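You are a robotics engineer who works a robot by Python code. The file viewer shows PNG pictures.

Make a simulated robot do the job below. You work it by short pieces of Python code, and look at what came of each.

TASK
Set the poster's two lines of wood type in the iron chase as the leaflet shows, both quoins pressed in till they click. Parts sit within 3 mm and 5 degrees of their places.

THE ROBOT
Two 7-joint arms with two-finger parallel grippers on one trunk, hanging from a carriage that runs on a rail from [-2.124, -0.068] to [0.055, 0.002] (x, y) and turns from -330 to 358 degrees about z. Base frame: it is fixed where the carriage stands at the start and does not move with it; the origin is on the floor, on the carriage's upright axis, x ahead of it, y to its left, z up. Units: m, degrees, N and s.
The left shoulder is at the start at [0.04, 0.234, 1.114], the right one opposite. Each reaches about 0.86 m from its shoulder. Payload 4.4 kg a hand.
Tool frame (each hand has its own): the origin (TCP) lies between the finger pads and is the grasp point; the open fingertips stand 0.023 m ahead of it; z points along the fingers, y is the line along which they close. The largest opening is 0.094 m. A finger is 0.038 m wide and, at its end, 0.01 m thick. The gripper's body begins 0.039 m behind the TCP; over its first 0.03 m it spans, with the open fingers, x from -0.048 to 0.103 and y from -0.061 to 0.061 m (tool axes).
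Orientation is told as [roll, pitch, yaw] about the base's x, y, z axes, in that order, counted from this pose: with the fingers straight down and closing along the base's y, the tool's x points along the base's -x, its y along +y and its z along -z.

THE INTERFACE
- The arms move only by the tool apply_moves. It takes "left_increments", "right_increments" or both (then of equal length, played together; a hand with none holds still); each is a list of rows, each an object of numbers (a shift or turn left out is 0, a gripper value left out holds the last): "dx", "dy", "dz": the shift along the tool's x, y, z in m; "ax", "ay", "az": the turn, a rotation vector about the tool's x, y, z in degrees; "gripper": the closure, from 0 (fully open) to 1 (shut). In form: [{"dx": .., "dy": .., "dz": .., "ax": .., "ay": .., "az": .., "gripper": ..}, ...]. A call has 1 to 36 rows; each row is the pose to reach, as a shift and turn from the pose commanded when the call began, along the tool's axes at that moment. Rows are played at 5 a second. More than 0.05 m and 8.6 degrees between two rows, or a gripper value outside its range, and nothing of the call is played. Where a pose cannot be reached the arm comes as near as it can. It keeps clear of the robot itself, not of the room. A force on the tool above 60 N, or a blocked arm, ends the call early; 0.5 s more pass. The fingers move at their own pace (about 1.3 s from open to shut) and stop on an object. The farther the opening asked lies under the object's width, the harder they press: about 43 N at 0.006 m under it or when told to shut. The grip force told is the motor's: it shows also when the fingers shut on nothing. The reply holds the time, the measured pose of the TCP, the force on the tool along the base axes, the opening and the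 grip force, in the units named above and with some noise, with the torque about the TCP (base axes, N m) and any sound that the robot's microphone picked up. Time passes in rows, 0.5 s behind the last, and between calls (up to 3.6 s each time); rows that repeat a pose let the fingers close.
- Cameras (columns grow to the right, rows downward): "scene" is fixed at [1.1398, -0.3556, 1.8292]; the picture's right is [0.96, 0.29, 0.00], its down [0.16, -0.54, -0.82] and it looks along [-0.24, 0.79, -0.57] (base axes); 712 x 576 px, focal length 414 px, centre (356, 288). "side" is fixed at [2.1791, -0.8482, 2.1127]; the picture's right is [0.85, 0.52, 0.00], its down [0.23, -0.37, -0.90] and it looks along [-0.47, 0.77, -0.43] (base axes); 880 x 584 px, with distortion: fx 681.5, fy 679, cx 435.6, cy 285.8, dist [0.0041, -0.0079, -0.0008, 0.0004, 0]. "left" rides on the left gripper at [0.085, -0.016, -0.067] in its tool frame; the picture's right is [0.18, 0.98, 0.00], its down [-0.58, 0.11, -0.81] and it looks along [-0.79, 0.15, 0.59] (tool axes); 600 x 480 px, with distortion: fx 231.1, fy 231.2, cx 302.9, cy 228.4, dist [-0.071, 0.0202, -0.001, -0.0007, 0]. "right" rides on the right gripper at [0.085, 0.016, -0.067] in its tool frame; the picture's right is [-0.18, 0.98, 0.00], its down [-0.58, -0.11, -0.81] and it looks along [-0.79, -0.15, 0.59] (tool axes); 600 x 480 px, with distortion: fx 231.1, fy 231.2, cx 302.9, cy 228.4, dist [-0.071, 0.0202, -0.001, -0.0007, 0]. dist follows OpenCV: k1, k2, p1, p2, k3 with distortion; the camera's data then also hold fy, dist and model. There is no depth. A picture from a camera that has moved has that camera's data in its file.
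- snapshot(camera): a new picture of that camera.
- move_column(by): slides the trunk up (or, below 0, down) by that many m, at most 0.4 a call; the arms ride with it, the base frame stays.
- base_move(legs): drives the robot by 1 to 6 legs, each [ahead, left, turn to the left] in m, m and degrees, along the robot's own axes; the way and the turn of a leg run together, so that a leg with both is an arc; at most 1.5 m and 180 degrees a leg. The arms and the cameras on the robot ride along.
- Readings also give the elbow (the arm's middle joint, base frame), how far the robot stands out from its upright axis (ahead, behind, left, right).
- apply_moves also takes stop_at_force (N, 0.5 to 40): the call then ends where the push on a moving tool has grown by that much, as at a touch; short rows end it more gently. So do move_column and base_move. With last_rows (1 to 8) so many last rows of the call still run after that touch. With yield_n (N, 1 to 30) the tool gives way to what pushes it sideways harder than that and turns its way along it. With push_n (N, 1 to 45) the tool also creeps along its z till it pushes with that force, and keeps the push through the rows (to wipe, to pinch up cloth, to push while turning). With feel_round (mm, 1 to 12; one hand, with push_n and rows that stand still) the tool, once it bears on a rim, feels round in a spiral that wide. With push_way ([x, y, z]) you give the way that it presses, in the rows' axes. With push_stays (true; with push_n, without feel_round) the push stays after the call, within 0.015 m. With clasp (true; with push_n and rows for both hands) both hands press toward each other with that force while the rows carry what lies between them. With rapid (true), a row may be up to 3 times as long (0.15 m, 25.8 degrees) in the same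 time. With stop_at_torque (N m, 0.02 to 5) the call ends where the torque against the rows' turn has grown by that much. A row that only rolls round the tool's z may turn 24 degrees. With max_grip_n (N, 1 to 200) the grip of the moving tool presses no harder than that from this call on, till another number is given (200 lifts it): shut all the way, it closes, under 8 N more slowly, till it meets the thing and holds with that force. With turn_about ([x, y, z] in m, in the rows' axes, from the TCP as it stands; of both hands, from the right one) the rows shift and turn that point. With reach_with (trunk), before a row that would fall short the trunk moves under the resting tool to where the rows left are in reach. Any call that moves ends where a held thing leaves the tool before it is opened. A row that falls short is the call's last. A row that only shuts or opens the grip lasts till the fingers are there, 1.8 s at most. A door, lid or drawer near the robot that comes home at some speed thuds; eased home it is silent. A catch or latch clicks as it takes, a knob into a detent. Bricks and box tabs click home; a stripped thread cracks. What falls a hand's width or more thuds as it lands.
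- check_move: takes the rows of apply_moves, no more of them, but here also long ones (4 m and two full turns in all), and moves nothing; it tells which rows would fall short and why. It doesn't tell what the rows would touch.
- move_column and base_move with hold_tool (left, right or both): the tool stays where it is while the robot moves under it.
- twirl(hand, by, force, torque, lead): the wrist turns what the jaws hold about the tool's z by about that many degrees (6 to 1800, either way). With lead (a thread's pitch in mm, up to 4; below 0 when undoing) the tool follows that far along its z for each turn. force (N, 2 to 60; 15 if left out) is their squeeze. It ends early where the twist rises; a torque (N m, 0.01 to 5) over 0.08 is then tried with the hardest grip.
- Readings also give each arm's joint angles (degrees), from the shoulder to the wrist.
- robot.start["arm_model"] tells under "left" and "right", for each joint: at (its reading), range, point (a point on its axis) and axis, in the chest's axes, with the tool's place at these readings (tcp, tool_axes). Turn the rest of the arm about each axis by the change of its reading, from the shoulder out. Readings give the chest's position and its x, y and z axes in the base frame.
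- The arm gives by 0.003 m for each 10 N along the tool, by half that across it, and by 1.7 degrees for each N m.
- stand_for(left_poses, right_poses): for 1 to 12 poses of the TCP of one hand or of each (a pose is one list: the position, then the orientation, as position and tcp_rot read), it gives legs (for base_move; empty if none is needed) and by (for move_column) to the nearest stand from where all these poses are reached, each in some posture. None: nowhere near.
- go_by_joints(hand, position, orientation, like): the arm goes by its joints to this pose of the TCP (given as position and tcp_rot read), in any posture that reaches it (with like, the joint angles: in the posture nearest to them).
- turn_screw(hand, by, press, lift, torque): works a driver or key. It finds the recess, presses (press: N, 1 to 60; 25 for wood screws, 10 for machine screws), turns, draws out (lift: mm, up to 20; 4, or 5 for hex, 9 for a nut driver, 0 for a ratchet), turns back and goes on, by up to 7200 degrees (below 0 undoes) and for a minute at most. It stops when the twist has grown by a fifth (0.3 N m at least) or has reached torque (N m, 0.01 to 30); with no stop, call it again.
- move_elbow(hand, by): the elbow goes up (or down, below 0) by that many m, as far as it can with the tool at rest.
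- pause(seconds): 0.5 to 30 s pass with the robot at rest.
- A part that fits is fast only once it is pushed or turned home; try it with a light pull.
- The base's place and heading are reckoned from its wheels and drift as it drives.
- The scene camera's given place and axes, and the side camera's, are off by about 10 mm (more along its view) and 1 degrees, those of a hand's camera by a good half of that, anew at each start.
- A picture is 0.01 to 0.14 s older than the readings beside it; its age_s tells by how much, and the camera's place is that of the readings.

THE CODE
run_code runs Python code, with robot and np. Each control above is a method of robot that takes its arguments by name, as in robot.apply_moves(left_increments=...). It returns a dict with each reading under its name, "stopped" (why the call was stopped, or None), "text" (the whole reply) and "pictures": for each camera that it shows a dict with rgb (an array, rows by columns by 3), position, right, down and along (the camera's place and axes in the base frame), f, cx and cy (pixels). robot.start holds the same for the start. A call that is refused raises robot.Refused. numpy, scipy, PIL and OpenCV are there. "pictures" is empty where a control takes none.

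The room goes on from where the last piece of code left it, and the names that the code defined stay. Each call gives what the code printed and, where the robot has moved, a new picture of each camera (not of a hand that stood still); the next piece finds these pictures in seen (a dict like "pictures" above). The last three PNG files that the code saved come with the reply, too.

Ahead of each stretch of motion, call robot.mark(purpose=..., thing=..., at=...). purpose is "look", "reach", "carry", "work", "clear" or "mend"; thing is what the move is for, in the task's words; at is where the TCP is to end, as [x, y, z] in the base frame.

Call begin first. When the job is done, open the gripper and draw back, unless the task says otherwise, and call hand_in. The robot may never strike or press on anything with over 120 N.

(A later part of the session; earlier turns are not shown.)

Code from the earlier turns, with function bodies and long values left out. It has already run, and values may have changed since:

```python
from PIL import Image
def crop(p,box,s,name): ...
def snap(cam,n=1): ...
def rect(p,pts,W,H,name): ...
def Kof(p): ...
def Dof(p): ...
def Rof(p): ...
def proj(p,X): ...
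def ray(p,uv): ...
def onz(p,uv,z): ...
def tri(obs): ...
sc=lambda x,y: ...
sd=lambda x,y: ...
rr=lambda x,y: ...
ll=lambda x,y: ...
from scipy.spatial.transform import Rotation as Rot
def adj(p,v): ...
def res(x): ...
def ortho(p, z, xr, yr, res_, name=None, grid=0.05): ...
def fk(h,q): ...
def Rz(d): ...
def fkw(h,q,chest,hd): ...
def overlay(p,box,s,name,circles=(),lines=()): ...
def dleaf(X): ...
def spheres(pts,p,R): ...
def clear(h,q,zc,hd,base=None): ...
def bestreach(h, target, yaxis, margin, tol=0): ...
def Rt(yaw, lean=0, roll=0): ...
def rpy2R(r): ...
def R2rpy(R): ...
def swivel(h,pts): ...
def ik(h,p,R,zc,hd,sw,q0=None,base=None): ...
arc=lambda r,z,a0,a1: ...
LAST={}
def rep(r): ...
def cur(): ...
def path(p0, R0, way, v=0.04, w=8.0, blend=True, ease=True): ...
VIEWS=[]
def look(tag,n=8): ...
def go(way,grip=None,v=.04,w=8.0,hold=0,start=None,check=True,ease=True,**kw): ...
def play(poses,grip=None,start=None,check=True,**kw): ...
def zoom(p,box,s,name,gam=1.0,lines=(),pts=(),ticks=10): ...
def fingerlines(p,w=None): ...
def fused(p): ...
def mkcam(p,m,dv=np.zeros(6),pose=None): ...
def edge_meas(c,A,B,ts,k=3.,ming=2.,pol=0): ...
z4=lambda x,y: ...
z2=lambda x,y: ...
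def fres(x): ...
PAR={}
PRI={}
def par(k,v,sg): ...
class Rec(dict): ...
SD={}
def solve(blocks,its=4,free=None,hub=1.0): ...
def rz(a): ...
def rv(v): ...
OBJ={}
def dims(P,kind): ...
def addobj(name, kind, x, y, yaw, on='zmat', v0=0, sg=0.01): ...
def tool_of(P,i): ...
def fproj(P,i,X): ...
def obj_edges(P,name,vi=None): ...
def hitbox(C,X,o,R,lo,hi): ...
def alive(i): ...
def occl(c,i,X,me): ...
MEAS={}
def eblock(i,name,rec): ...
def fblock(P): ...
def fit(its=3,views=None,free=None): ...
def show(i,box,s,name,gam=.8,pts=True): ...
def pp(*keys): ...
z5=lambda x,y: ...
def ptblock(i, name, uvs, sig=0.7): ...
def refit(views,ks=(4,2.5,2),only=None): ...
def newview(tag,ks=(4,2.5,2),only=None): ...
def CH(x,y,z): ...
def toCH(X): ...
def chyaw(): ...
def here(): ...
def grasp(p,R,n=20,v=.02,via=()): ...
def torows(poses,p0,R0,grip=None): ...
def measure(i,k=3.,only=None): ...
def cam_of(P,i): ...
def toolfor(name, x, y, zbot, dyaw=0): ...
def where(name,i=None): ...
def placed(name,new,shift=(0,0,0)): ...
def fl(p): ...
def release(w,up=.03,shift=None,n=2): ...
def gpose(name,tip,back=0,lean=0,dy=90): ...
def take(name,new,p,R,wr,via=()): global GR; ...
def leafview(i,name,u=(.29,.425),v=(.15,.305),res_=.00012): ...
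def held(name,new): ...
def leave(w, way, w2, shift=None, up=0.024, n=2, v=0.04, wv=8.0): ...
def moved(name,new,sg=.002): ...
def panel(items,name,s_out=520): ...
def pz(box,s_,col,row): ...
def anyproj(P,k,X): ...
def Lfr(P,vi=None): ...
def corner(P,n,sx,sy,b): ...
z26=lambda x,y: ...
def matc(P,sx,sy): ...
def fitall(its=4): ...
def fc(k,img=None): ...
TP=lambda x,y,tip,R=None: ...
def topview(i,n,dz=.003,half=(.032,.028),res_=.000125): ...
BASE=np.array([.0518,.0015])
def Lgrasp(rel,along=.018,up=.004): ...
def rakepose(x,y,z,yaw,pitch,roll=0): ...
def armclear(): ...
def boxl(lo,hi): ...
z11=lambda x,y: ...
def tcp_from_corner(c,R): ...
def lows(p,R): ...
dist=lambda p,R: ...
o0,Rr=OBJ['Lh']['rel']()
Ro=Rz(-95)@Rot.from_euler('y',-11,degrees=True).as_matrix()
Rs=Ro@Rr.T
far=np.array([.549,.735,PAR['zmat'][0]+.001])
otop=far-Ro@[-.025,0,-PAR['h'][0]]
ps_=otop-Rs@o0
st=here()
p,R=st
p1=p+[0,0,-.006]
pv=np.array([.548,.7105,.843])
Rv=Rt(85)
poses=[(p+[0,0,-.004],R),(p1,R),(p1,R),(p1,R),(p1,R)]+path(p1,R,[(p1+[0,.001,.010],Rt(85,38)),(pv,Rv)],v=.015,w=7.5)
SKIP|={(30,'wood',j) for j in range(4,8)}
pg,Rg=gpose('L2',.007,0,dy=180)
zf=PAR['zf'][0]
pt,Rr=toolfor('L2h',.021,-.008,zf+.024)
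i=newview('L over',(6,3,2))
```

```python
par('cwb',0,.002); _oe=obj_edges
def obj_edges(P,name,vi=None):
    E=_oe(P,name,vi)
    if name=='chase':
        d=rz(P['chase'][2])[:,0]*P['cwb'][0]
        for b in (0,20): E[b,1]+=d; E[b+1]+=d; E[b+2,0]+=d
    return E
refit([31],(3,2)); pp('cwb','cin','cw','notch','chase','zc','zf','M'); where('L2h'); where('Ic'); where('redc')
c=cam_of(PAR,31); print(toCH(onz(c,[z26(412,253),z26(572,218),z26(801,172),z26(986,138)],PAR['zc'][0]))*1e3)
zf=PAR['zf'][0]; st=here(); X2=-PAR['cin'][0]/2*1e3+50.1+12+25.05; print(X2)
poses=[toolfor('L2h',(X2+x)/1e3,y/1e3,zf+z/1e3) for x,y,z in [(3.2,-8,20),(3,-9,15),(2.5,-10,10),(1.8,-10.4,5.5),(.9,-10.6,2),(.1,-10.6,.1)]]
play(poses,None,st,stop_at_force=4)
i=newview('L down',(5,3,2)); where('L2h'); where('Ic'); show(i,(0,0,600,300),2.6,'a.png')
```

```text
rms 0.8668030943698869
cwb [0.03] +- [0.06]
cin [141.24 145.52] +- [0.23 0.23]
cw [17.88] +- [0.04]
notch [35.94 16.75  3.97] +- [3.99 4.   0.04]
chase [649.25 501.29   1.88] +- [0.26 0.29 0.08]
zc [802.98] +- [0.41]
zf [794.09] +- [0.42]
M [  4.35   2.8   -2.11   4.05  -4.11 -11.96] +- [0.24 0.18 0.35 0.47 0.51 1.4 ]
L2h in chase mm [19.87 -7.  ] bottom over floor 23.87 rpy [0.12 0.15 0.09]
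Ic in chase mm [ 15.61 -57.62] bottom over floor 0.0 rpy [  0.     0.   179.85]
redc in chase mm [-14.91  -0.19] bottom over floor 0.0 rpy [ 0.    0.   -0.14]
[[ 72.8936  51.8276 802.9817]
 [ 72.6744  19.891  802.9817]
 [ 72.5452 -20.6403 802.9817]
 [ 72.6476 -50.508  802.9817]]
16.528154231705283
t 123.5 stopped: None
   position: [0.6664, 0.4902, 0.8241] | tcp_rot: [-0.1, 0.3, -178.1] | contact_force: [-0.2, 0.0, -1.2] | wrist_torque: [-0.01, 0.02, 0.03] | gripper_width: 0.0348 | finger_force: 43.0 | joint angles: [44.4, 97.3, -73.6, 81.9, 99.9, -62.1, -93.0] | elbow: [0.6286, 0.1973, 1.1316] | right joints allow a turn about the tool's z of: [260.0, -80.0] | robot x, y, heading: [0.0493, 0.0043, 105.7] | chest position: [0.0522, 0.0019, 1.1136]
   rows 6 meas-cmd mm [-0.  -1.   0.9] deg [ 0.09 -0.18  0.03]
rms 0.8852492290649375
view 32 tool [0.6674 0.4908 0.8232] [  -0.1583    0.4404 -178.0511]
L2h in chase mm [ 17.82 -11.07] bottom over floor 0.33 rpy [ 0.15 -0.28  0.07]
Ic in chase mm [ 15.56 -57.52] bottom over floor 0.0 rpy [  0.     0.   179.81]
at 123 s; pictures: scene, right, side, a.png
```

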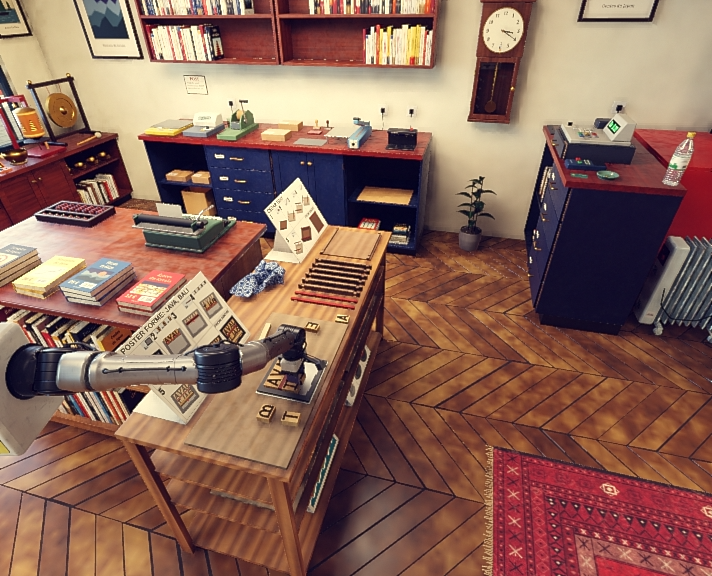

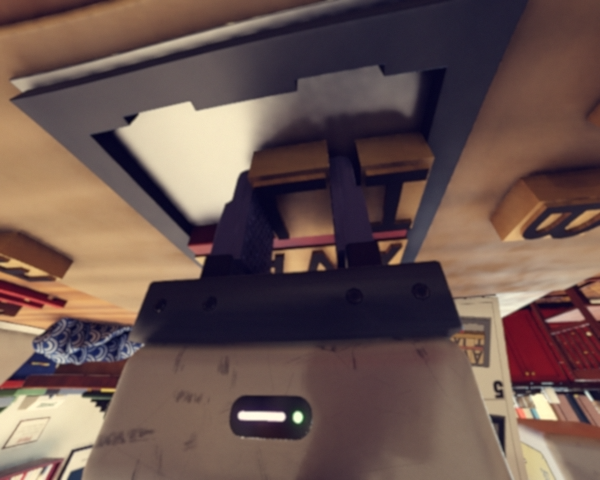

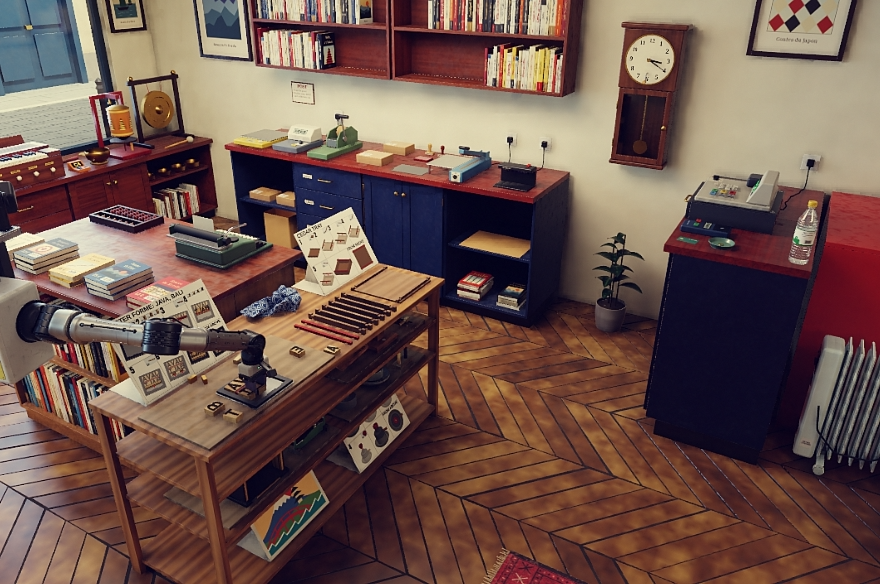

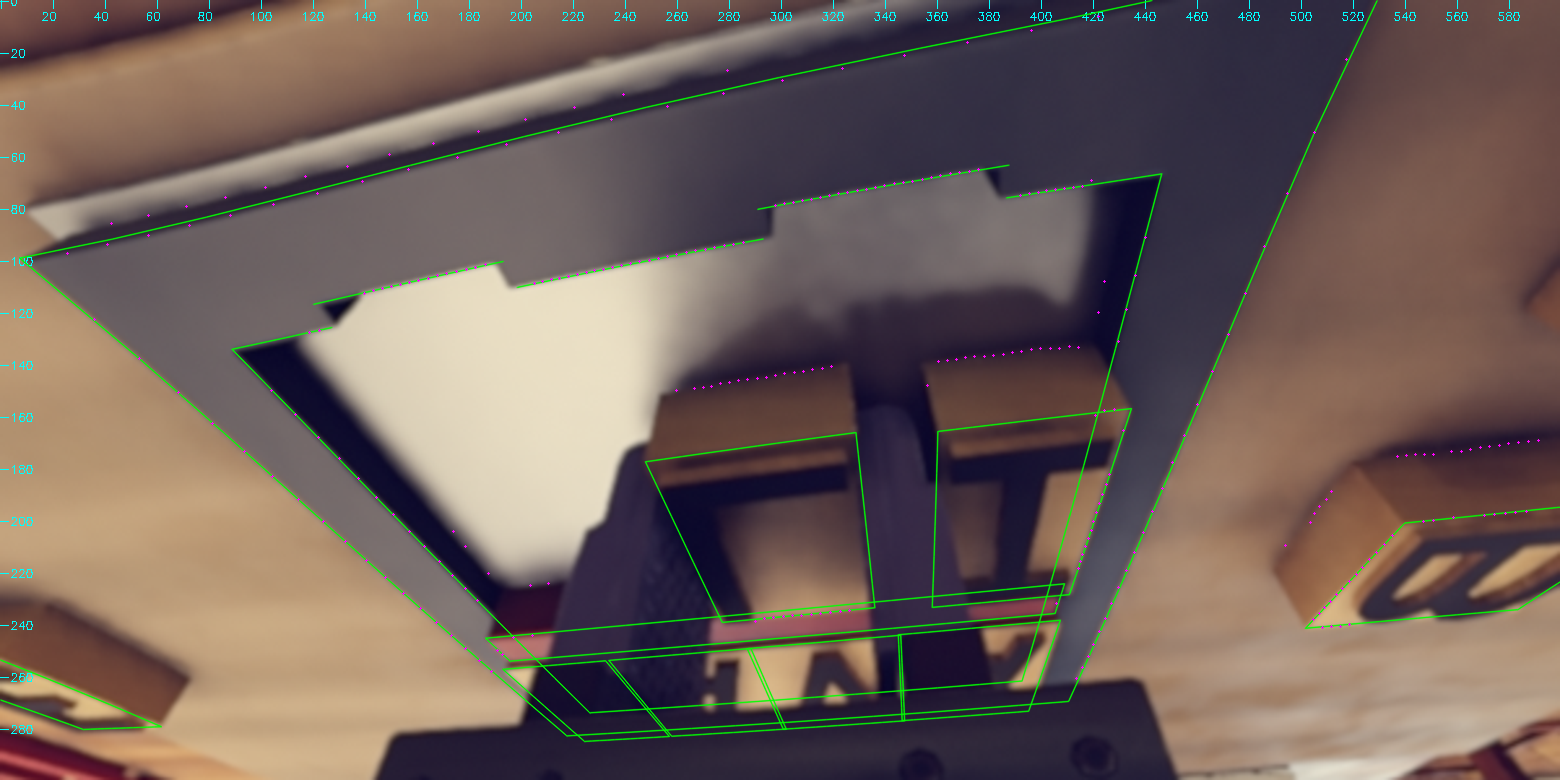

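```python
st=here(); l=toCH(st[0])*1e3; print(l); Rr=st[1]; tp=l[2]-PAR['zf'][0]*1e3-23; x=l[0]-1.2
T2=lambda x,y,t:TP(x,y,t,Rr)
robot.mark(purpose='work',thing='wood type L',at=fl(T2(x,20,4)[0]))
poses=[T2(x,l[1],tp-.2)]*3+[T2(x,l[1]+.3,tp+7),T2(x,l[1]+.6,24),T2(x,l[1]+7,30),T2(x,14,30),T2(x,33,29),T2(x,38,22),T2(x,38,10),T2(x,37,4)]
play(poses,[None]+[.0405]*5+[.034]*5,st); placed('L2h','Lc',(-.0008,-.0136))
play([T2(x,y,4) for y in (33,28.5,24.5,22.3,21,20,19,18)],None,stop_at_force=3)
i=newview('L pushed',(5,3,2)); print(toCH(here()[0])); where('Lc'); where('Ic'); show(i,(0,0,600,300),2.6,'a.png')
```

```text
[ 17.8053 -11.098  823.1744]
t 126.4 stopped: None
   position: [0.664, 0.5397, 0.8214] | tcp_rot: [-0.1, 0.2, -178.2] | contact_force: [0.3, 0.3, 0.2] | wrist_torque: [-0.02, -0.02, -0.01] | gripper_width: 0.0337 | finger_force: 0.0 | joint angles: [45.6, 89.3, -67.8, 72.0, 96.5, -68.6, -94.6] | elbow: [0.6153, 0.2384, 1.0989] | right joints allow a turn about the tool's z of: [260.0, -70.0] | robot x, y, heading: [0.0493, 0.0043, 105.7] | chest position: [0.0521, 0.002, 1.1136]
   rows 11 meas-cmd mm [-0.6  0.9  0.4] deg [-0.07  0.24 -0.15]
t 128.9 stopped: None
   position: [0.6644, 0.5209, 0.8228] | tcp_rot: [-0.2, 0.2, -178.2] | contact_force: [-0.1, 2.0, 0.0] | wrist_torque: [0.0, 0.0, 0.0] | gripper_width: 0.0333 | finger_force: 0.1 | joint angles: [44.0, 92.5, -69.2, 76.1, 98.2, -65.9, -93.8] | elbow: [0.6238, 0.2231, 1.1084] | right joints allow a turn about the tool's z of: [260.0, -70.0] | robot x, y, heading: [0.0493, 0.0043, 105.7] | chest position: [0.0521, 0.0022, 1.1136]
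   rows 8 meas-cmd mm [-0.8  1.1  1.8] deg [ 0.03  0.24 -0.15]
rms 0.905404107510941
view 33 tool [0.6648 0.5218 0.8214] [  -0.172     0.3201 -178.1488]
[0.0163 0.0201 0.8214]
Lc in chase mm [ 16.22 -24.57] bottom over floor 0.0 rpy [0.   0.   0.56]
Ic in chase mm [ 15.54 -57.57] bottom over floor 0.0 rpy [  0.     0.   179.85]
at 129 s; pictures: scene, right, side, a.png
```

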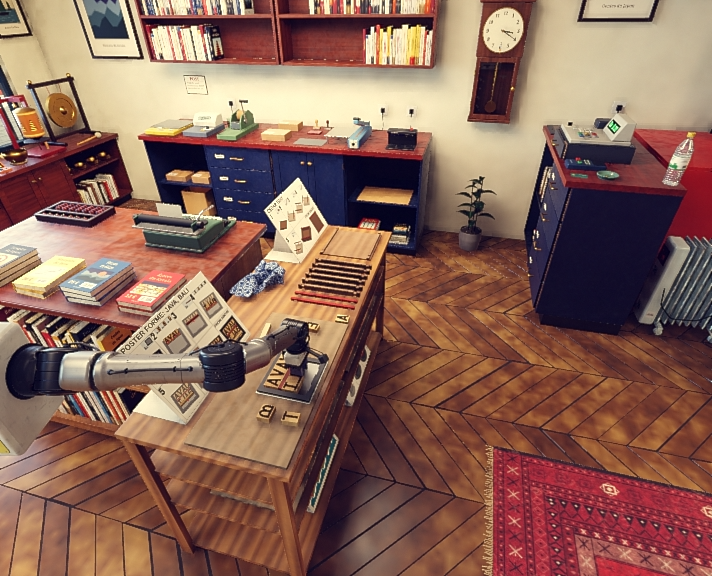

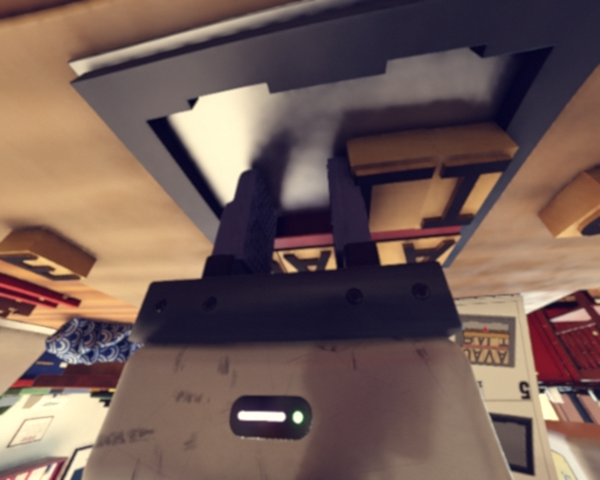

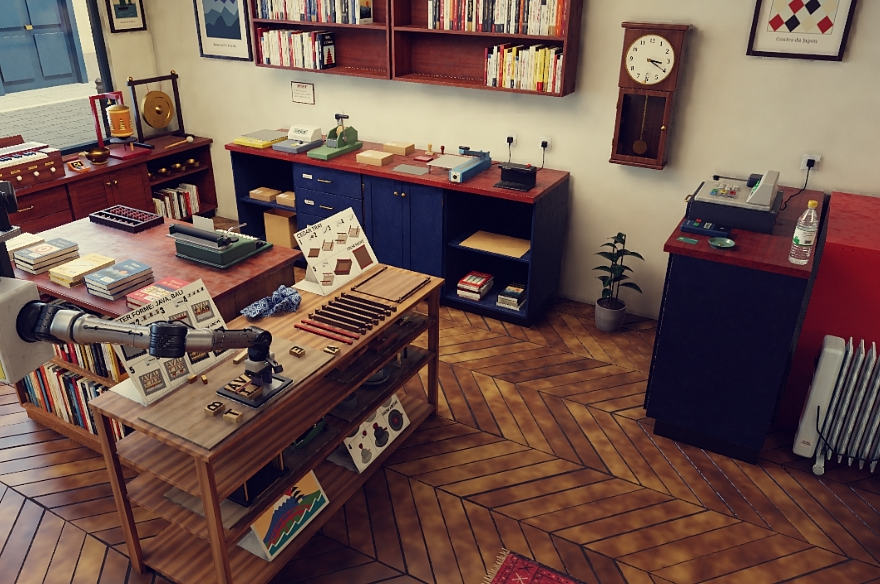

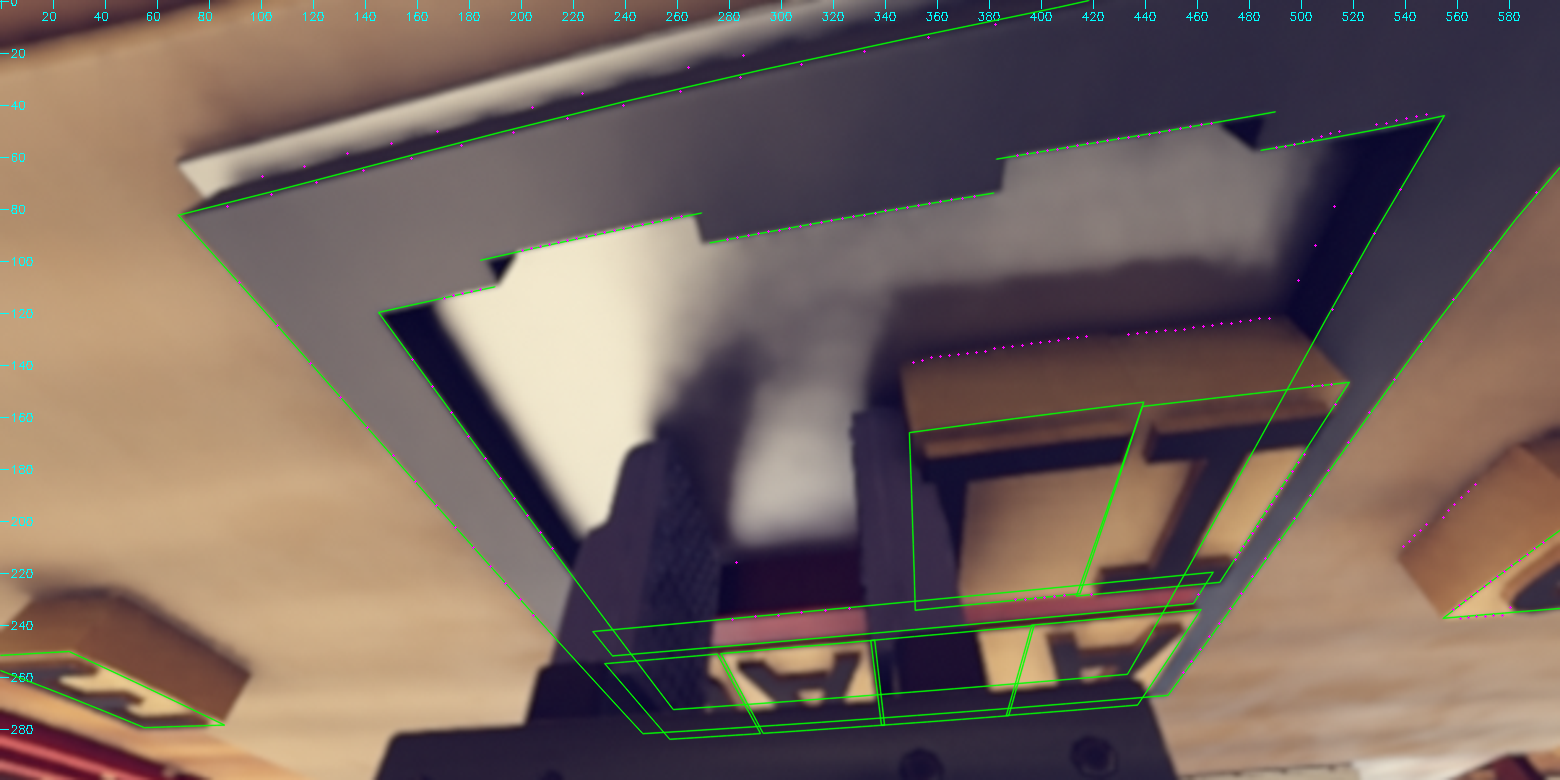

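```python
WL=.1437; GWR=Rt(270,-57); GWp=tcp_from_corner([0,-WL+.011,.0025],GWR)
def rakepose(x,y,z,yaw,pitch,roll=0):
    Rs=Rz(yaw-90)@Rot.from_euler('x',-pitch,degrees=True).as_matrix()@Rot.from_euler('y',-roll,degrees=True).as_matrix()
    return np.array([x,y,z])+Rs@GWp,Rs@GWR
ow=PAR['owood']; tipw=np.r_[ow[:2],PAR['zmat'][0]]+rz(ow[2])@[0,WL/2,0]; yw=np.degrees(ow[2])+90
def Agr(x,y,z,az,b): R=Rt(az+180,-b); return tcp_from_corner([x,y,z],R),R
TT={'wpre':rakepose(*(tipw+[0,0,.04]),yw,0),'wpick':rakepose(*tipw,yw,0),'rup':rakepose(.757,.838,.815,82,8),'r0':rakepose(.757,.842,.789,82,8),'r0b':rakepose(.755,.840,.789,86,8),'r.5':rakepose(.715,.845,.788,88,12),'r1':rakepose(.675,.848,.786,90,21),'r1.5':rakepose(.63,.85,.786,94,22),'r2':rakepose(.56,.85,.786,94,22),
 'A45':Agr(.525,.824,.788,92,45),'A40':Agr(.525,.824,.788,92,40),'Aplace':Agr(*CH(.03,.02,.802),92,42),'push':(CH(.07,.03,.828),Rt(272)),'Bpick':(np.array([.636,.335,.825]),Rt(182)),'q1':(np.array([.4386,.4155,.825]),Rt(182))}
for k,(p,R) in TT.items():
    out=[]
    if dist(p,R)<.701:
        for sw in (65,100):
            q,e=ik('right',p,R,1.1136,105.7,sw,q0=[55,70,-65,55,-90,35,0]); out+=[np.round(q).astype(int).tolist(),round(clear('right',q,1.1136,105.7).min()*1e3)]
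    print(k,dist(p,R),lows(p,R),*out)
```

```text
wpre 0.4442 finger 0.8337 camera 0.9673 block 0.8431 [52, 97, -85, 112, -178, 20, 92] 37 [145, 116, -154, 112, -136, 34, 27] 37
wpick 0.4604 finger 0.7937 camera 0.9273 block 0.8031 [90, 94, -125, 109, -8, -20, -82] 18 [149, 118, -161, 109, 41, -30, -154] 18
rup 0.6751 finger 0.8359 camera 0.9708 block 0.8547 [75, 77, -103, 43, -45, 23, -33] 77 [35, 72, -31, 43, -87, 36, -22] 75
r0 0.6839 finger 0.8099 camera 0.9448 block 0.8287 [67, 73, -95, 37, -40, 24, -40] 74 [38, 69, -35, 37, -83, 34, -28] 71
r0b 0.6919 finger 0.8099 camera 0.9448 block 0.8287 [65, 71, -93, 30, -30, 29, -53] 71 [43, 68, -38, 30, -73, 37, -42] 69
r.5 0.6791 finger 0.8180 camera 0.9524 block 0.8414 [74, 74, -102, 40, -43, 29, -39] 74 [41, 70, -37, 40, -84, 40, -29] 71
r1 0.6777 finger 0.8359 camera 0.9664 block 0.8690 [85, 71, -112, 41, -54, 38, -27] 72 [53, 69, -49, 41, -91, 50, -21] 68
r1.5 0.6643 finger 0.8380 camera 0.9678 block 0.8722 [90, 71, -117, 48, -58, 37, -23] 74 [51, 69, -47, 48, -93, 52, -18] 69
r2 0.6271 finger 0.8380 camera 0.9678 block 0.8722 [99, 72, -125, 64, -75, 32, -1] 76 [45, 70, -43, 64, -104, 52, 0] 71
A45 0.6823 finger 0.7880 camera 0.9223 block 0.8113 [77, 55, -108, 38, -61, 22, -13] 44 [59, 53, -60, 38, -98, 34, -9] 40
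A40 0.6912 finger 0.7880 camera 0.9206 block 0.8169 [77, 51, -108, 31, -58, 30, -17] 38 [64, 51, -63, 31, -95, 40, -13] 34
Aplace 0.5425 finger 0.8020 camera 0.9354 block 0.8287 [81, 106, -112, 89, -78, 18, -11] 87 [133, 119, -133, 89, -102, 44, -11] 87
push 0.6356 finger 0.8050 camera 0.8860 block 0.8670 [119, 87, -146, 61, -75, 67, -16] 85 [-3, 75, 7, 61, -104, 86, -16] 83
Bpick 0.4538 finger 0.8020 camera 0.8830 block 0.8640 [74, 119, -105, 110, -93, 61, 95] 87 [119, 130, -119, 110, -109, 90, 89] 87
q1 0.3779 finger 0.8020 camera 0.8830 block 0.8640 [26, 99, -57, 126, -101, 61, 136] 17 [144, 114, -153, 126, -112, 92, 126] 17
at 129 s; pictures: none, as the robot has not moved
```

```python
def simulate(poses,q=None,zc=None,every=1):
    q=np.array(LAST['right_joint angles'] if q is None else q,float); zc=zc or LAST['chest position'][2]
    for n,(p,R) in enumerate(poses):
        for it in range(40):
            pts,axs,pp_,RR=fkw('right',q,np.r_[BASE,zc],105.7); e=np.r_[p-pp_,Rot.from_matrix(R@RR.T).as_rotvec()*.3]
            if np.linalg.norm(e)<2e-4: break
            J=np.vstack([np.cross(axs,pp_-pts).T,axs.T*.3]); e*=min(1,.01/np.linalg.norm(e)); q+=np.degrees(J.T@np.linalg.solve(J@J.T+1e-5*np.eye(6),e))
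        if n%every==0 or n==len(poses)-1: print(n,np.round(q).astype(int),dist(p,R),'leaf %.3f'%clear('right',q,zc,105.7)[:-4].min(),lows(p,R))
    return q
st=here(); p,R=st; pw,Rw=rakepose(*tipw,yw,0); pre=pw+[0,-.004,.026]
poses=[(p+[0,.003,.004],R),(p+[0,.006,.022],R)]+path(p+[0,.006,.022],R,[(p+[-.008,.008,.045],Rt(186)),(pre+[.02,-.002,.016],Rt(274,-52)),(pre,Rw)],v=.03,w=7.5)
simulate(poses,every=2); print(robot.check_move(right_increments=torows(poses,*st))['text'])
```

```text
0 [ 44  92 -69  76  97 -67 -94] 0.5923 leaf 0.087 finger 0.8023 camera 0.8839 block 0.8642
2 [ 47  93 -66  77  96 -72 -95] 0.5867 leaf 0.087 finger 0.8343 camera 0.9155 block 0.8962
4 [ 47  96 -66  86  90 -66 -98] 0.5555 leaf 0.087 finger 0.8415 camera 0.9315 block 0.9003
6 [  46   98  -67   94   82  -58 -100] 0.5237 leaf 0.087 finger 0.8394 camera 0.9402 block 0.8926
8 [  45   99  -68  101   72  -50 -101] 0.4958 leaf 0.087 finger 0.8376 camera 0.9488 block 0.8839
10 [  45  100  -70  106   60  -43 -102] 0.473 leaf 0.087 finger 0.8362 camera 0.9565 block 0.8747
12 [  44  100  -72  110   47  -36 -102] 0.4561 leaf 0.087 finger 0.8353 camera 0.9628 block 0.8655
14 [  45   99  -75  112   32  -30 -100] 0.4457 leaf 0.076 finger 0.8349 camera 0.9674 block 0.8570
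16 [ 47  98 -79 113  14 -24 -95] 0.4425 leaf 0.058 finger 0.8322 camera 0.9668 block 0.8464
18 [ 51  96 -86 112  -5 -20 -82] 0.4465 leaf 0.041 finger 0.8197 camera 0.9533 block 0.8291
every row is in reach
at 129 s; pictures: scene, side
```

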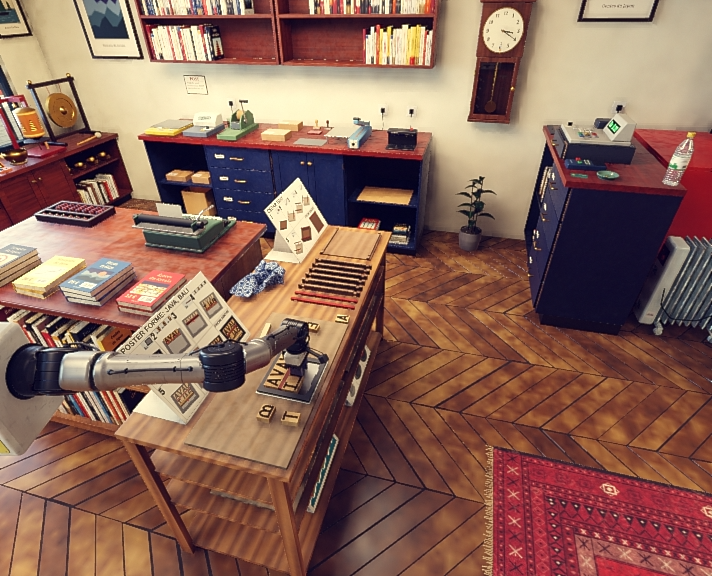

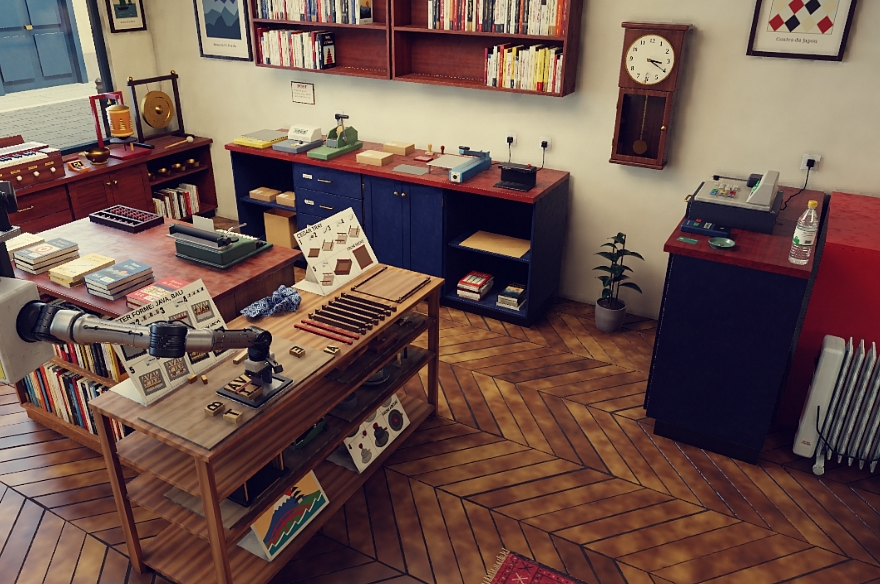

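```python
robot.mark(purpose='reach',thing='wood strip (furniture), to rake the far A',at=fl(pw))
play(poses,None,st); armclear()
for n in ('Ic','Lc','redc'): OBJ[n]['skip']=True
i=newview('wood close',(8,4,2)); pp('owood','dwood','v%d'%i,'M','zmat'); show(i,(0,0,600,300),2.6,'a.png')
```

```text
t 133.8 stopped: None
   position: [0.4795, 0.5716, 0.8493] | tcp_rot: [-0.3, 56.6, -79.9] | contact_force: [0.2, -0.3, -0.8] | wrist_torque: [0.0, 0.03, 0.0] | gripper_width: 0.0339 | finger_force: 0.0 | joint angles: [52.8, 96.5, -87.5, 111.8, -4.0, -19.9, -82.8] | elbow: [0.6296, 0.199, 1.1213] | right joints allow a turn about the tool's z of: [290.0, -180.0] | robot x, y, heading: [0.0493, 0.0043, 105.7] | chest position: [0.051, 0.002, 1.1131]
   rows 19 meas-cmd mm [ 1.  -0.5  1.2] deg [-0.42  0.09 -0.07]
leaflet clearance 0.032 swivel 63 reach 0.446
rms 0.9064380381888913
view 34 tool [0.4801 0.5702 0.8495] [ -0.2254  56.7301 -79.7255]
owood [466.   644.8   10.39] +- [0.4  0.45 0.11]
dwood [ 19.18 144.34  17.23] +- [0.1  0.55 0.11]
v34 [ 0.37 -0.93  0.24 -0.04  0.48  0.93] +- [0.4  0.44 0.47 1.92 1.95 1.4 ]
M [  4.37   2.83  -2.18   3.86  -3.81 -11.47] +- [0.24 0.18 0.34 0.45 0.48 1.33]
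zmat [791.22] +- [0.4]
at 134 s; pictures: scene, right, side, a.png
```

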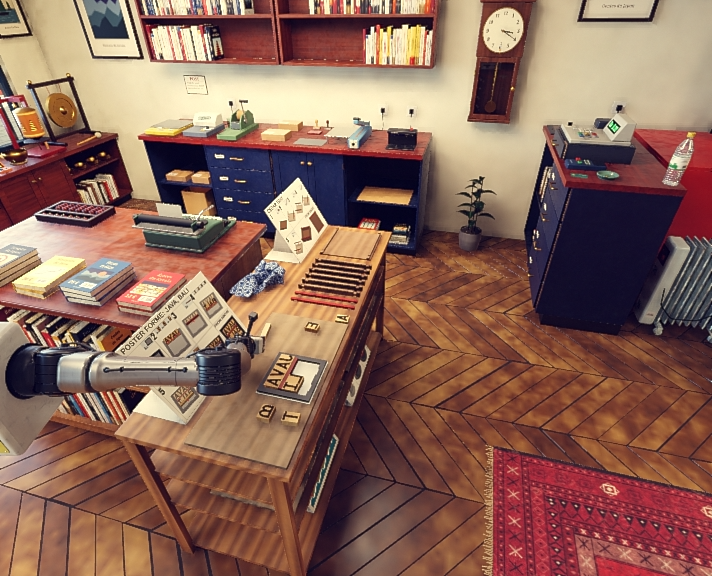

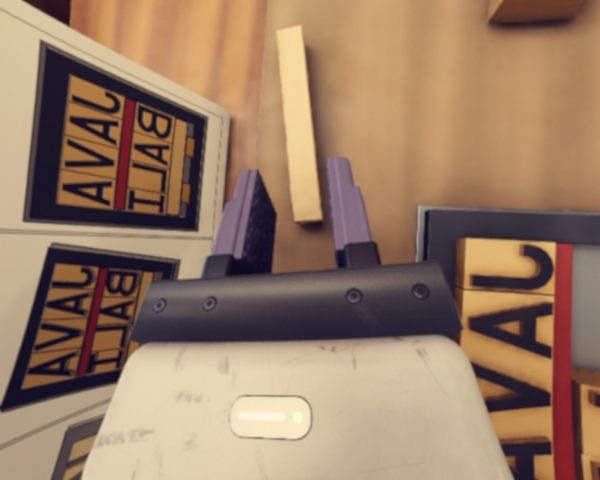

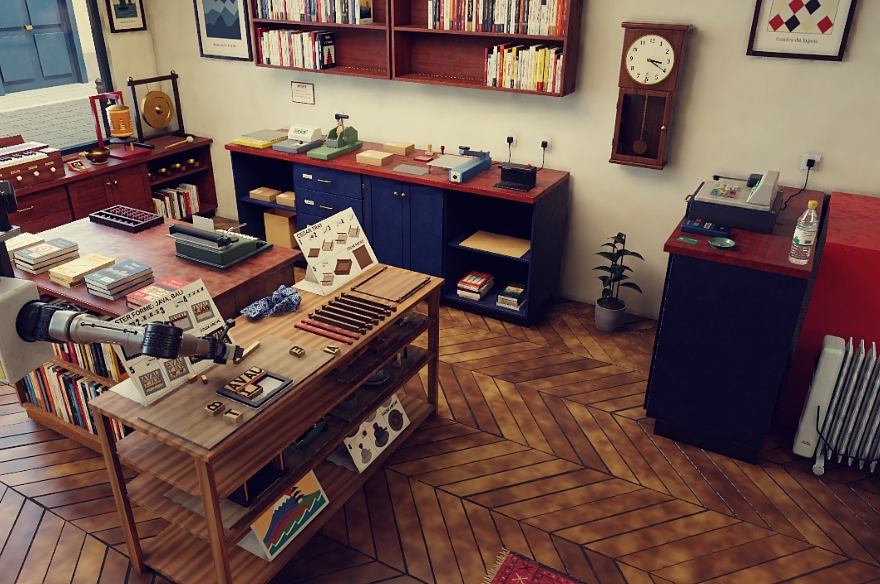

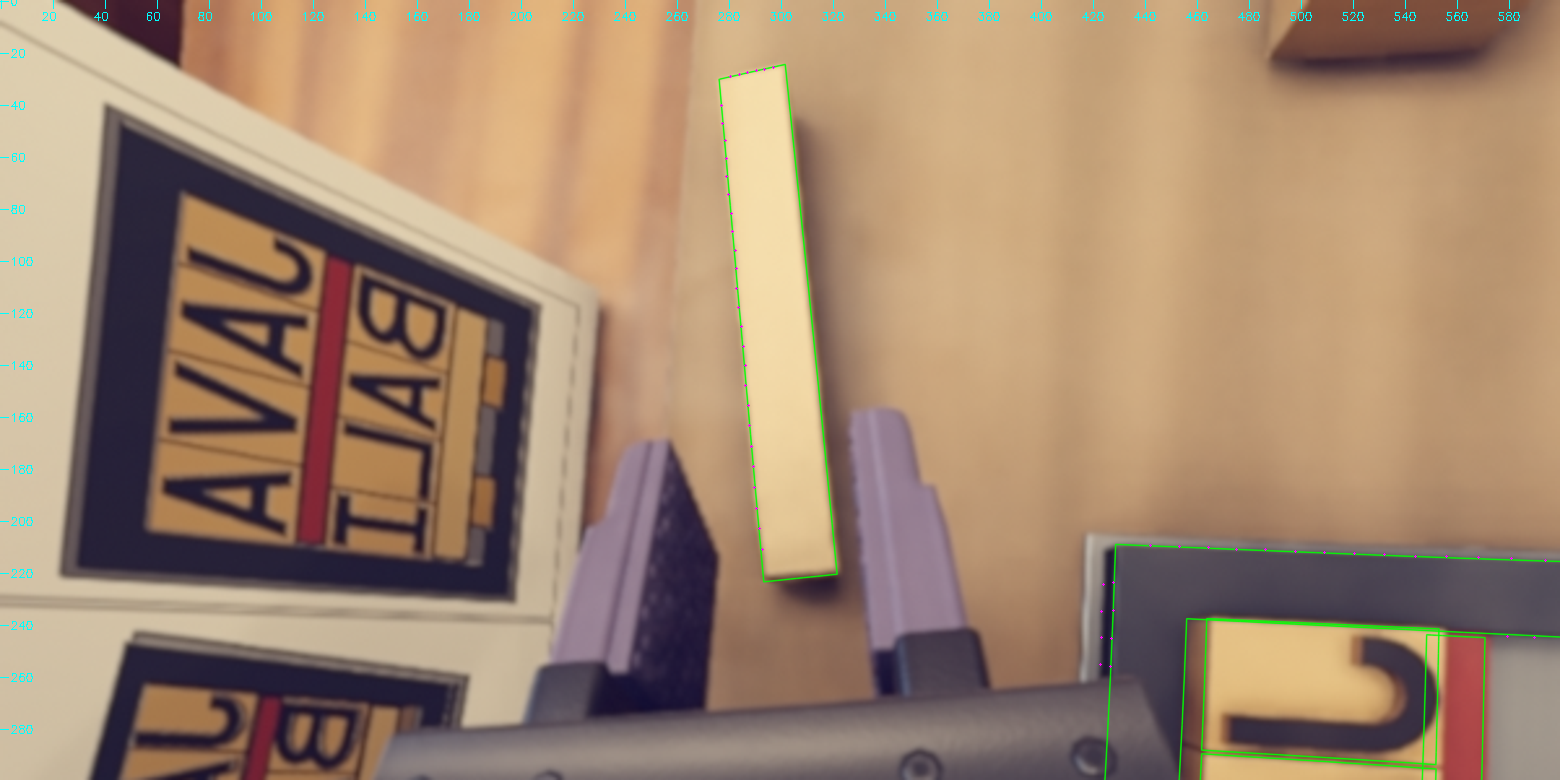

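```python
ow=PAR['owood']; tipw=np.r_[ow[:2],PAR['zmat'][0]]+rz(ow[2])@[0,WL/2,0]; yw=np.degrees(ow[2])+90
GWp=tcp_from_corner([0,-WL+.012,.003],GWR); pw,Rw=rakepose(*tipw,yw,0)
take('wood','woodh',pw,Rw,(.015,.020),via=[(pw+[0,-.001,.012],Rw)]); armclear()
i=newview('wood gripped',(5,3,2)); pp('gwoodh','v%d'%i); st=here()
lift=path(*st,[(pw+[.004,.002,.03],Rw),(pw+[.015,.006,.048],Rw)],v=.02,ease=False); lift=[(pw+[0,0,.006],Rw)]+lift
q0=simulate(lift,every=10); rup=rakepose(.760,.836,.822,82,8)
q1,e=ik('right',*rup,1.113,105.7,85,q0=[55,74,-65,43,-65,30,-28]); print(q0,q1)
def fkp(q): _,_,p,R=fkw('right',q,np.r_[BASE,1.113],105.7); return p,R
jp=[fkp(q0+(q1-q0)*t) for t in np.linspace(0,1,15)[1:]]
tipof=lambda p,R:p+R@GWR.T@(-GWp)
for p,R in jp: print(p,np.round(R2rpy(R)),tipof(p,R),lows(p,R))
simulate(lift+jp,every=2)
rk=[rakepose(.758,.841,.789,82,8),rakepose(.715,.845,.788,88,12),rakepose(.675,.848,.786,90,21),rakepose(.56,.85,.786,94,22),rakepose(.52,.85,.786,80,22)]
print(robot.check_move(right_increments=torows(lift+jp+rk,*st))['text'])
```

```text
t 135.8 stopped: None
   position: [0.4799, 0.5768, 0.8217] | tcp_rot: [-0.3, 57.2, -79.9] | contact_force: [0.5, 0.1, 0.4] | mean force: [0.13, -0.21, -0.23] | wrist_torque: [0.03, -0.03, -0.03] | gripper_width: 0.018 | finger_force: 42.9 | joint angles: [53.3, 93.3, -91.2, 108.4, -14.6, -20.2, -72.9] | elbow: [0.6258, 0.2163, 1.1087] | right joints allow a turn about the tool's z of: [250.0, -100.0] | robot x, y, heading: [0.0493, 0.0043, 105.7] | chest position: [0.051, 0.0019, 1.1131]
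   rows 6 meas-cmd mm [ 1.5 -0.3 -1. ] deg [ 0.17  0.2  -0.04]
leaflet clearance 0.019 swivel 62 reach 0.462
rms 0.9055989670931485
view 35 tool [0.479  0.5764 0.822 ] [ -0.2401  57.2245 -79.8084]
gwoodh [ 0.22 -0.11 -0.09  0.52  0.54 -0.31] +- [0.89 0.2  0.78 2.59 5.78 2.84]
v35 [ 0.31 -0.35  0.24 -0.02  0.02  0.23] +- [0.58 0.47 1.09 2.   1.99 1.8 ]
0 [ 53  94 -90 109 -10 -20 -77] 0.4582 leaf 0.031 finger 0.8002 camera 0.9339 block 0.8097
3 [ 51  98 -82 110   6 -17 -92] 0.4546 leaf 0.065 finger 0.8422 camera 0.9759 block 0.8517
[ 50.9552  97.5726 -82.1994 109.9798   6.426  -16.9974 -92.3641] [ 48.8876  76.1103 -58.3083  42.6163 -71.222   30.5428 -24.4845]
[0.5062 0.6068 0.88  ] [  0.  60. -79.] [0.4798 0.7465 0.8565] finger 0.8520 camera 0.9844 block 0.8577
[0.5192 0.628  0.8886] [  1.  63. -78.] [0.4917 0.7684 0.8716] finger 0.8612 camera 0.9923 block 0.8638
[0.5327 0.6469 0.8963] [  1.  65. -77.] [0.5042 0.7876 0.8841] finger 0.8693 camera 0.9992 block 0.8695
[0.5468 0.6635 0.9027] [  2.  66. -76.] [0.5176 0.8044 0.8936] finger 0.8760 camera 1.0050 block 0.8747
[0.5617 0.6781 0.9075] [  3.  67. -76.] [0.5324 0.819  0.9   ] finger 0.8810 camera 1.0096 block 0.8789
[0.5776 0.6905 0.9107] [  3.  67. -76.] [0.549  0.8315 0.9031] finger 0.8841 camera 1.0129 block 0.8822
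[0.5947 0.7007 0.9122] [  3.  66. -76.] [0.5677 0.842  0.9031] finger 0.8855 camera 1.0147 block 0.8842
[0.6129 0.7088 0.9118] [  3.  65. -77.] [0.5886 0.8504 0.8999] finger 0.8849 camera 1.0149 block 0.8850
[0.6323 0.7146 0.9097] [  3.  63. -79.] [0.612  0.8564 0.8936] finger 0.8823 camera 1.0134 block 0.8844
[0.6528 0.7179 0.9057] [  2.  61. -82.] [0.6377 0.8597 0.8843] finger 0.8779 camera 1.0102 block 0.8825
[0.6742 0.7186 0.8999] [  1.  59. -85.] [0.6658 0.8598 0.8724] finger 0.8717 camera 1.0050 block 0.8793
[0.6963 0.7164 0.8925] [  1.  56. -89.] [0.6958 0.8563 0.8578] finger 0.8638 camera 0.9980 block 0.8748
[0.7188 0.711  0.8834] [  0.  52. -93.] [0.7274 0.8485 0.841 ] finger 0.8543 camera 0.9890 block 0.8690
[0.7412 0.7024 0.8727] [ -0.  49. -98.] [0.76  0.836 0.822] finger 0.8433 camera 0.9781 block 0.8621
0 [ 53  94 -90 109 -10 -20 -77] 0.4582 leaf 0.031 finger 0.8002 camera 0.9339 block 0.8097
2 [ 52  96 -85 110   0 -19 -87] 0.4525 leaf 0.050 finger 0.8276 camera 0.9612 block 0.8370
4 [ 54  96 -83 105   2 -14 -89] 0.4766 leaf 0.079 finger 0.8520 camera 0.9844 block 0.8577
6 [ 59  93 -85  96  -6  -7 -82] 0.518 leaf 0.087 finger 0.8693 camera 0.9992 block 0.8695
8 [ 62  90 -86  86 -12   0 -78] 0.5559 leaf 0.086 finger 0.8810 camera 1.0096 block 0.8789
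10 [ 69  87 -91  76 -21   6 -68] 0.5899 leaf 0.084 finger 0.8855 camera 1.0147 block 0.8842
12 [ 74  84 -95  67 -29  12 -60] 0.6197 leaf 0.083 finger 0.8823 camera 1.0134 block 0.8844
14 [  78   81 -100   57  -36   17  -50] 0.6453 leaf 0.082 finger 0.8717 camera 1.0050 block 0.8793
16 [  80   78 -106   47  -41   21  -40] 0.6663 leaf 0.079 finger 0.8543 camera 0.9890 block 0.8690
17 [  80   77 -109   43  -43   24  -34] 0.6751 leaf 0.078 finger 0.8433 camera 0.9781 block 0.8621
every row is in reach
at 136 s; pictures: scene, right, side
```

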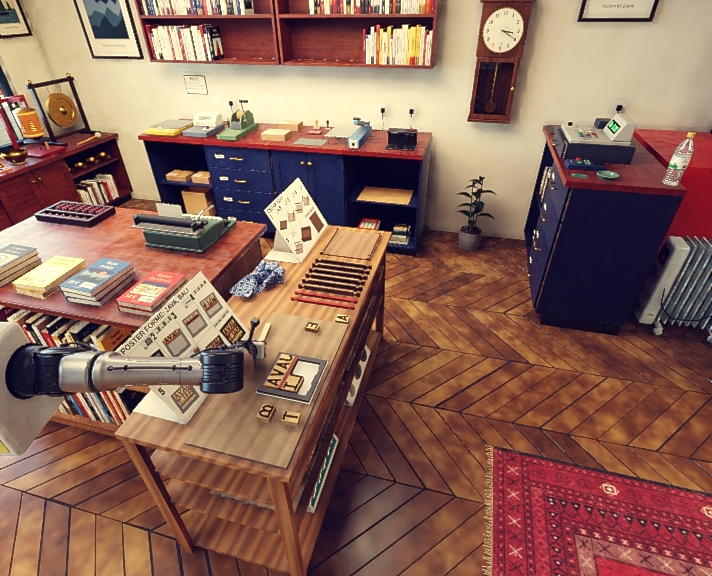

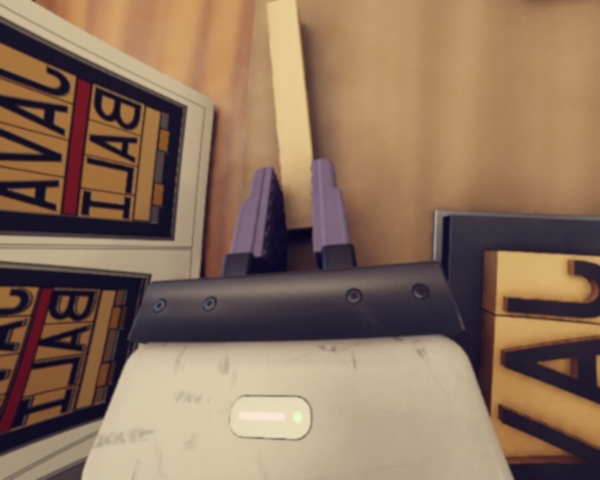

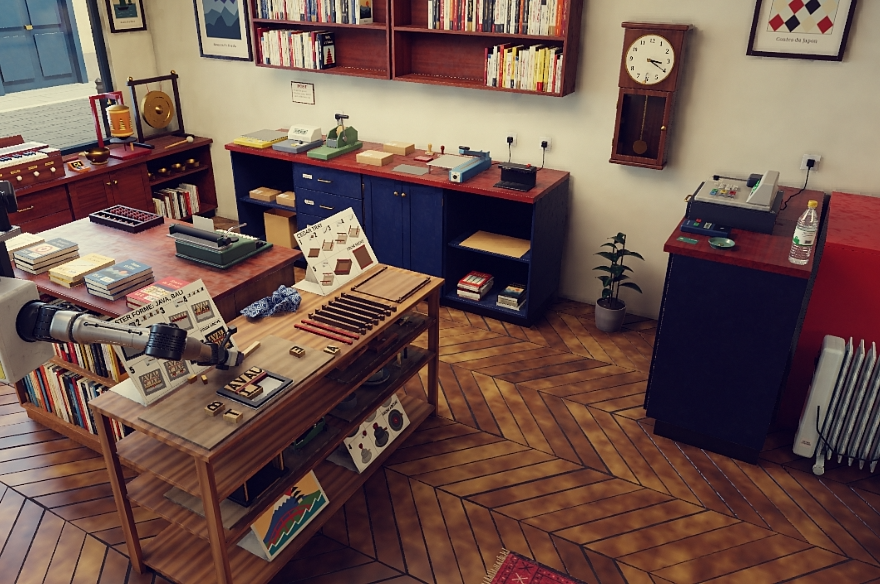

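```python
ts=np.r_[np.linspace(0,.93,14)[1:],.98,1.]
jp=[fkp(q0+(q1-q0)*t) for t in ts]
robot.mark(purpose='carry',thing='wood strip (furniture), to rake the far A',at=fl(rup[0]))
play(lift+jp,None,st); armclear()
OBJ['A3']['skip']=False; OBJ['E']['skip']=False
i=newview('rake up',(6,3,2)); pp('gwoodh','oA3','oE','ztab','v%d'%i); show(i,(0,0,600,300),2.6,'a.png')
def fixedview(name,boxS=(270,290,375,360),boxD=(250,310,370,380),names=('A3','woodh','E'),s_=7):
    L=[e for n in names for e in obj_edges(PAR,n)[:4]]
    zoom(fc('S',snap('scene',6)),boxS,s_,'t1.jpg',.9,L,ticks=0); zoom(fc('D',snap('side',6)),boxD,s_,'t2.jpg',.9,L,ticks=0)
    Image.fromarray(np.hstack([np.array(Image.open(f)) for f in ('t1.jpg','t2.jpg')])).save(name)
fixedview('b.png'); print(tipof(*here()))
```

```text
t 140.2 stopped: None
   position: [0.7413, 0.7043, 0.8712] | tcp_rot: [0.2, 49.0, -97.9] | contact_force: [0.1, -0.5, -0.6] | wrist_torque: [0.0, 0.0, -0.01] | gripper_width: 0.018 | finger_force: 42.5 | joint angles: [75.8, 76.8, -102.7, 41.7, -45.5, 24.4, -33.6] | elbow: [0.5798, 0.3067, 1.0784] | right joints allow a turn about the tool's z of: [220.0, -140.0] | robot x, y, heading: [0.0493, 0.0043, 105.7] | chest position: [0.0511, 0.0019, 1.1131]
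   rows 19 meas-cmd mm [ 0.1  1.9 -1.5] deg [-0.02 -0.13 -0.05]
leaflet clearance 0.077 swivel 66 reach 0.677
rms 0.9038946879083669
view 36 tool [0.741  0.7039 0.8721] [  0.2221  48.9663 -97.8128]
gwoodh [ 0.41 -0.2  -0.17  0.52  0.54 -0.29] +- [0.88 0.2  0.78 2.43 5.7  2.77]
oA3 [712.64 834.4    3.4 ] +- [0.7  1.15 0.42]
oE [620.93 746.11  -1.97] +- [0.7  1.16 0.72]
ztab [780.01] +- [1.08]
v36 [-0.33 -0.25  0.31  0.17  0.04  0.21] +- [0.72 1.05 0.93 1.95 1.96 1.96]
[0.7599 0.8374 0.8213]
at 140 s; pictures: scene, right, side, a.png, b.png
```

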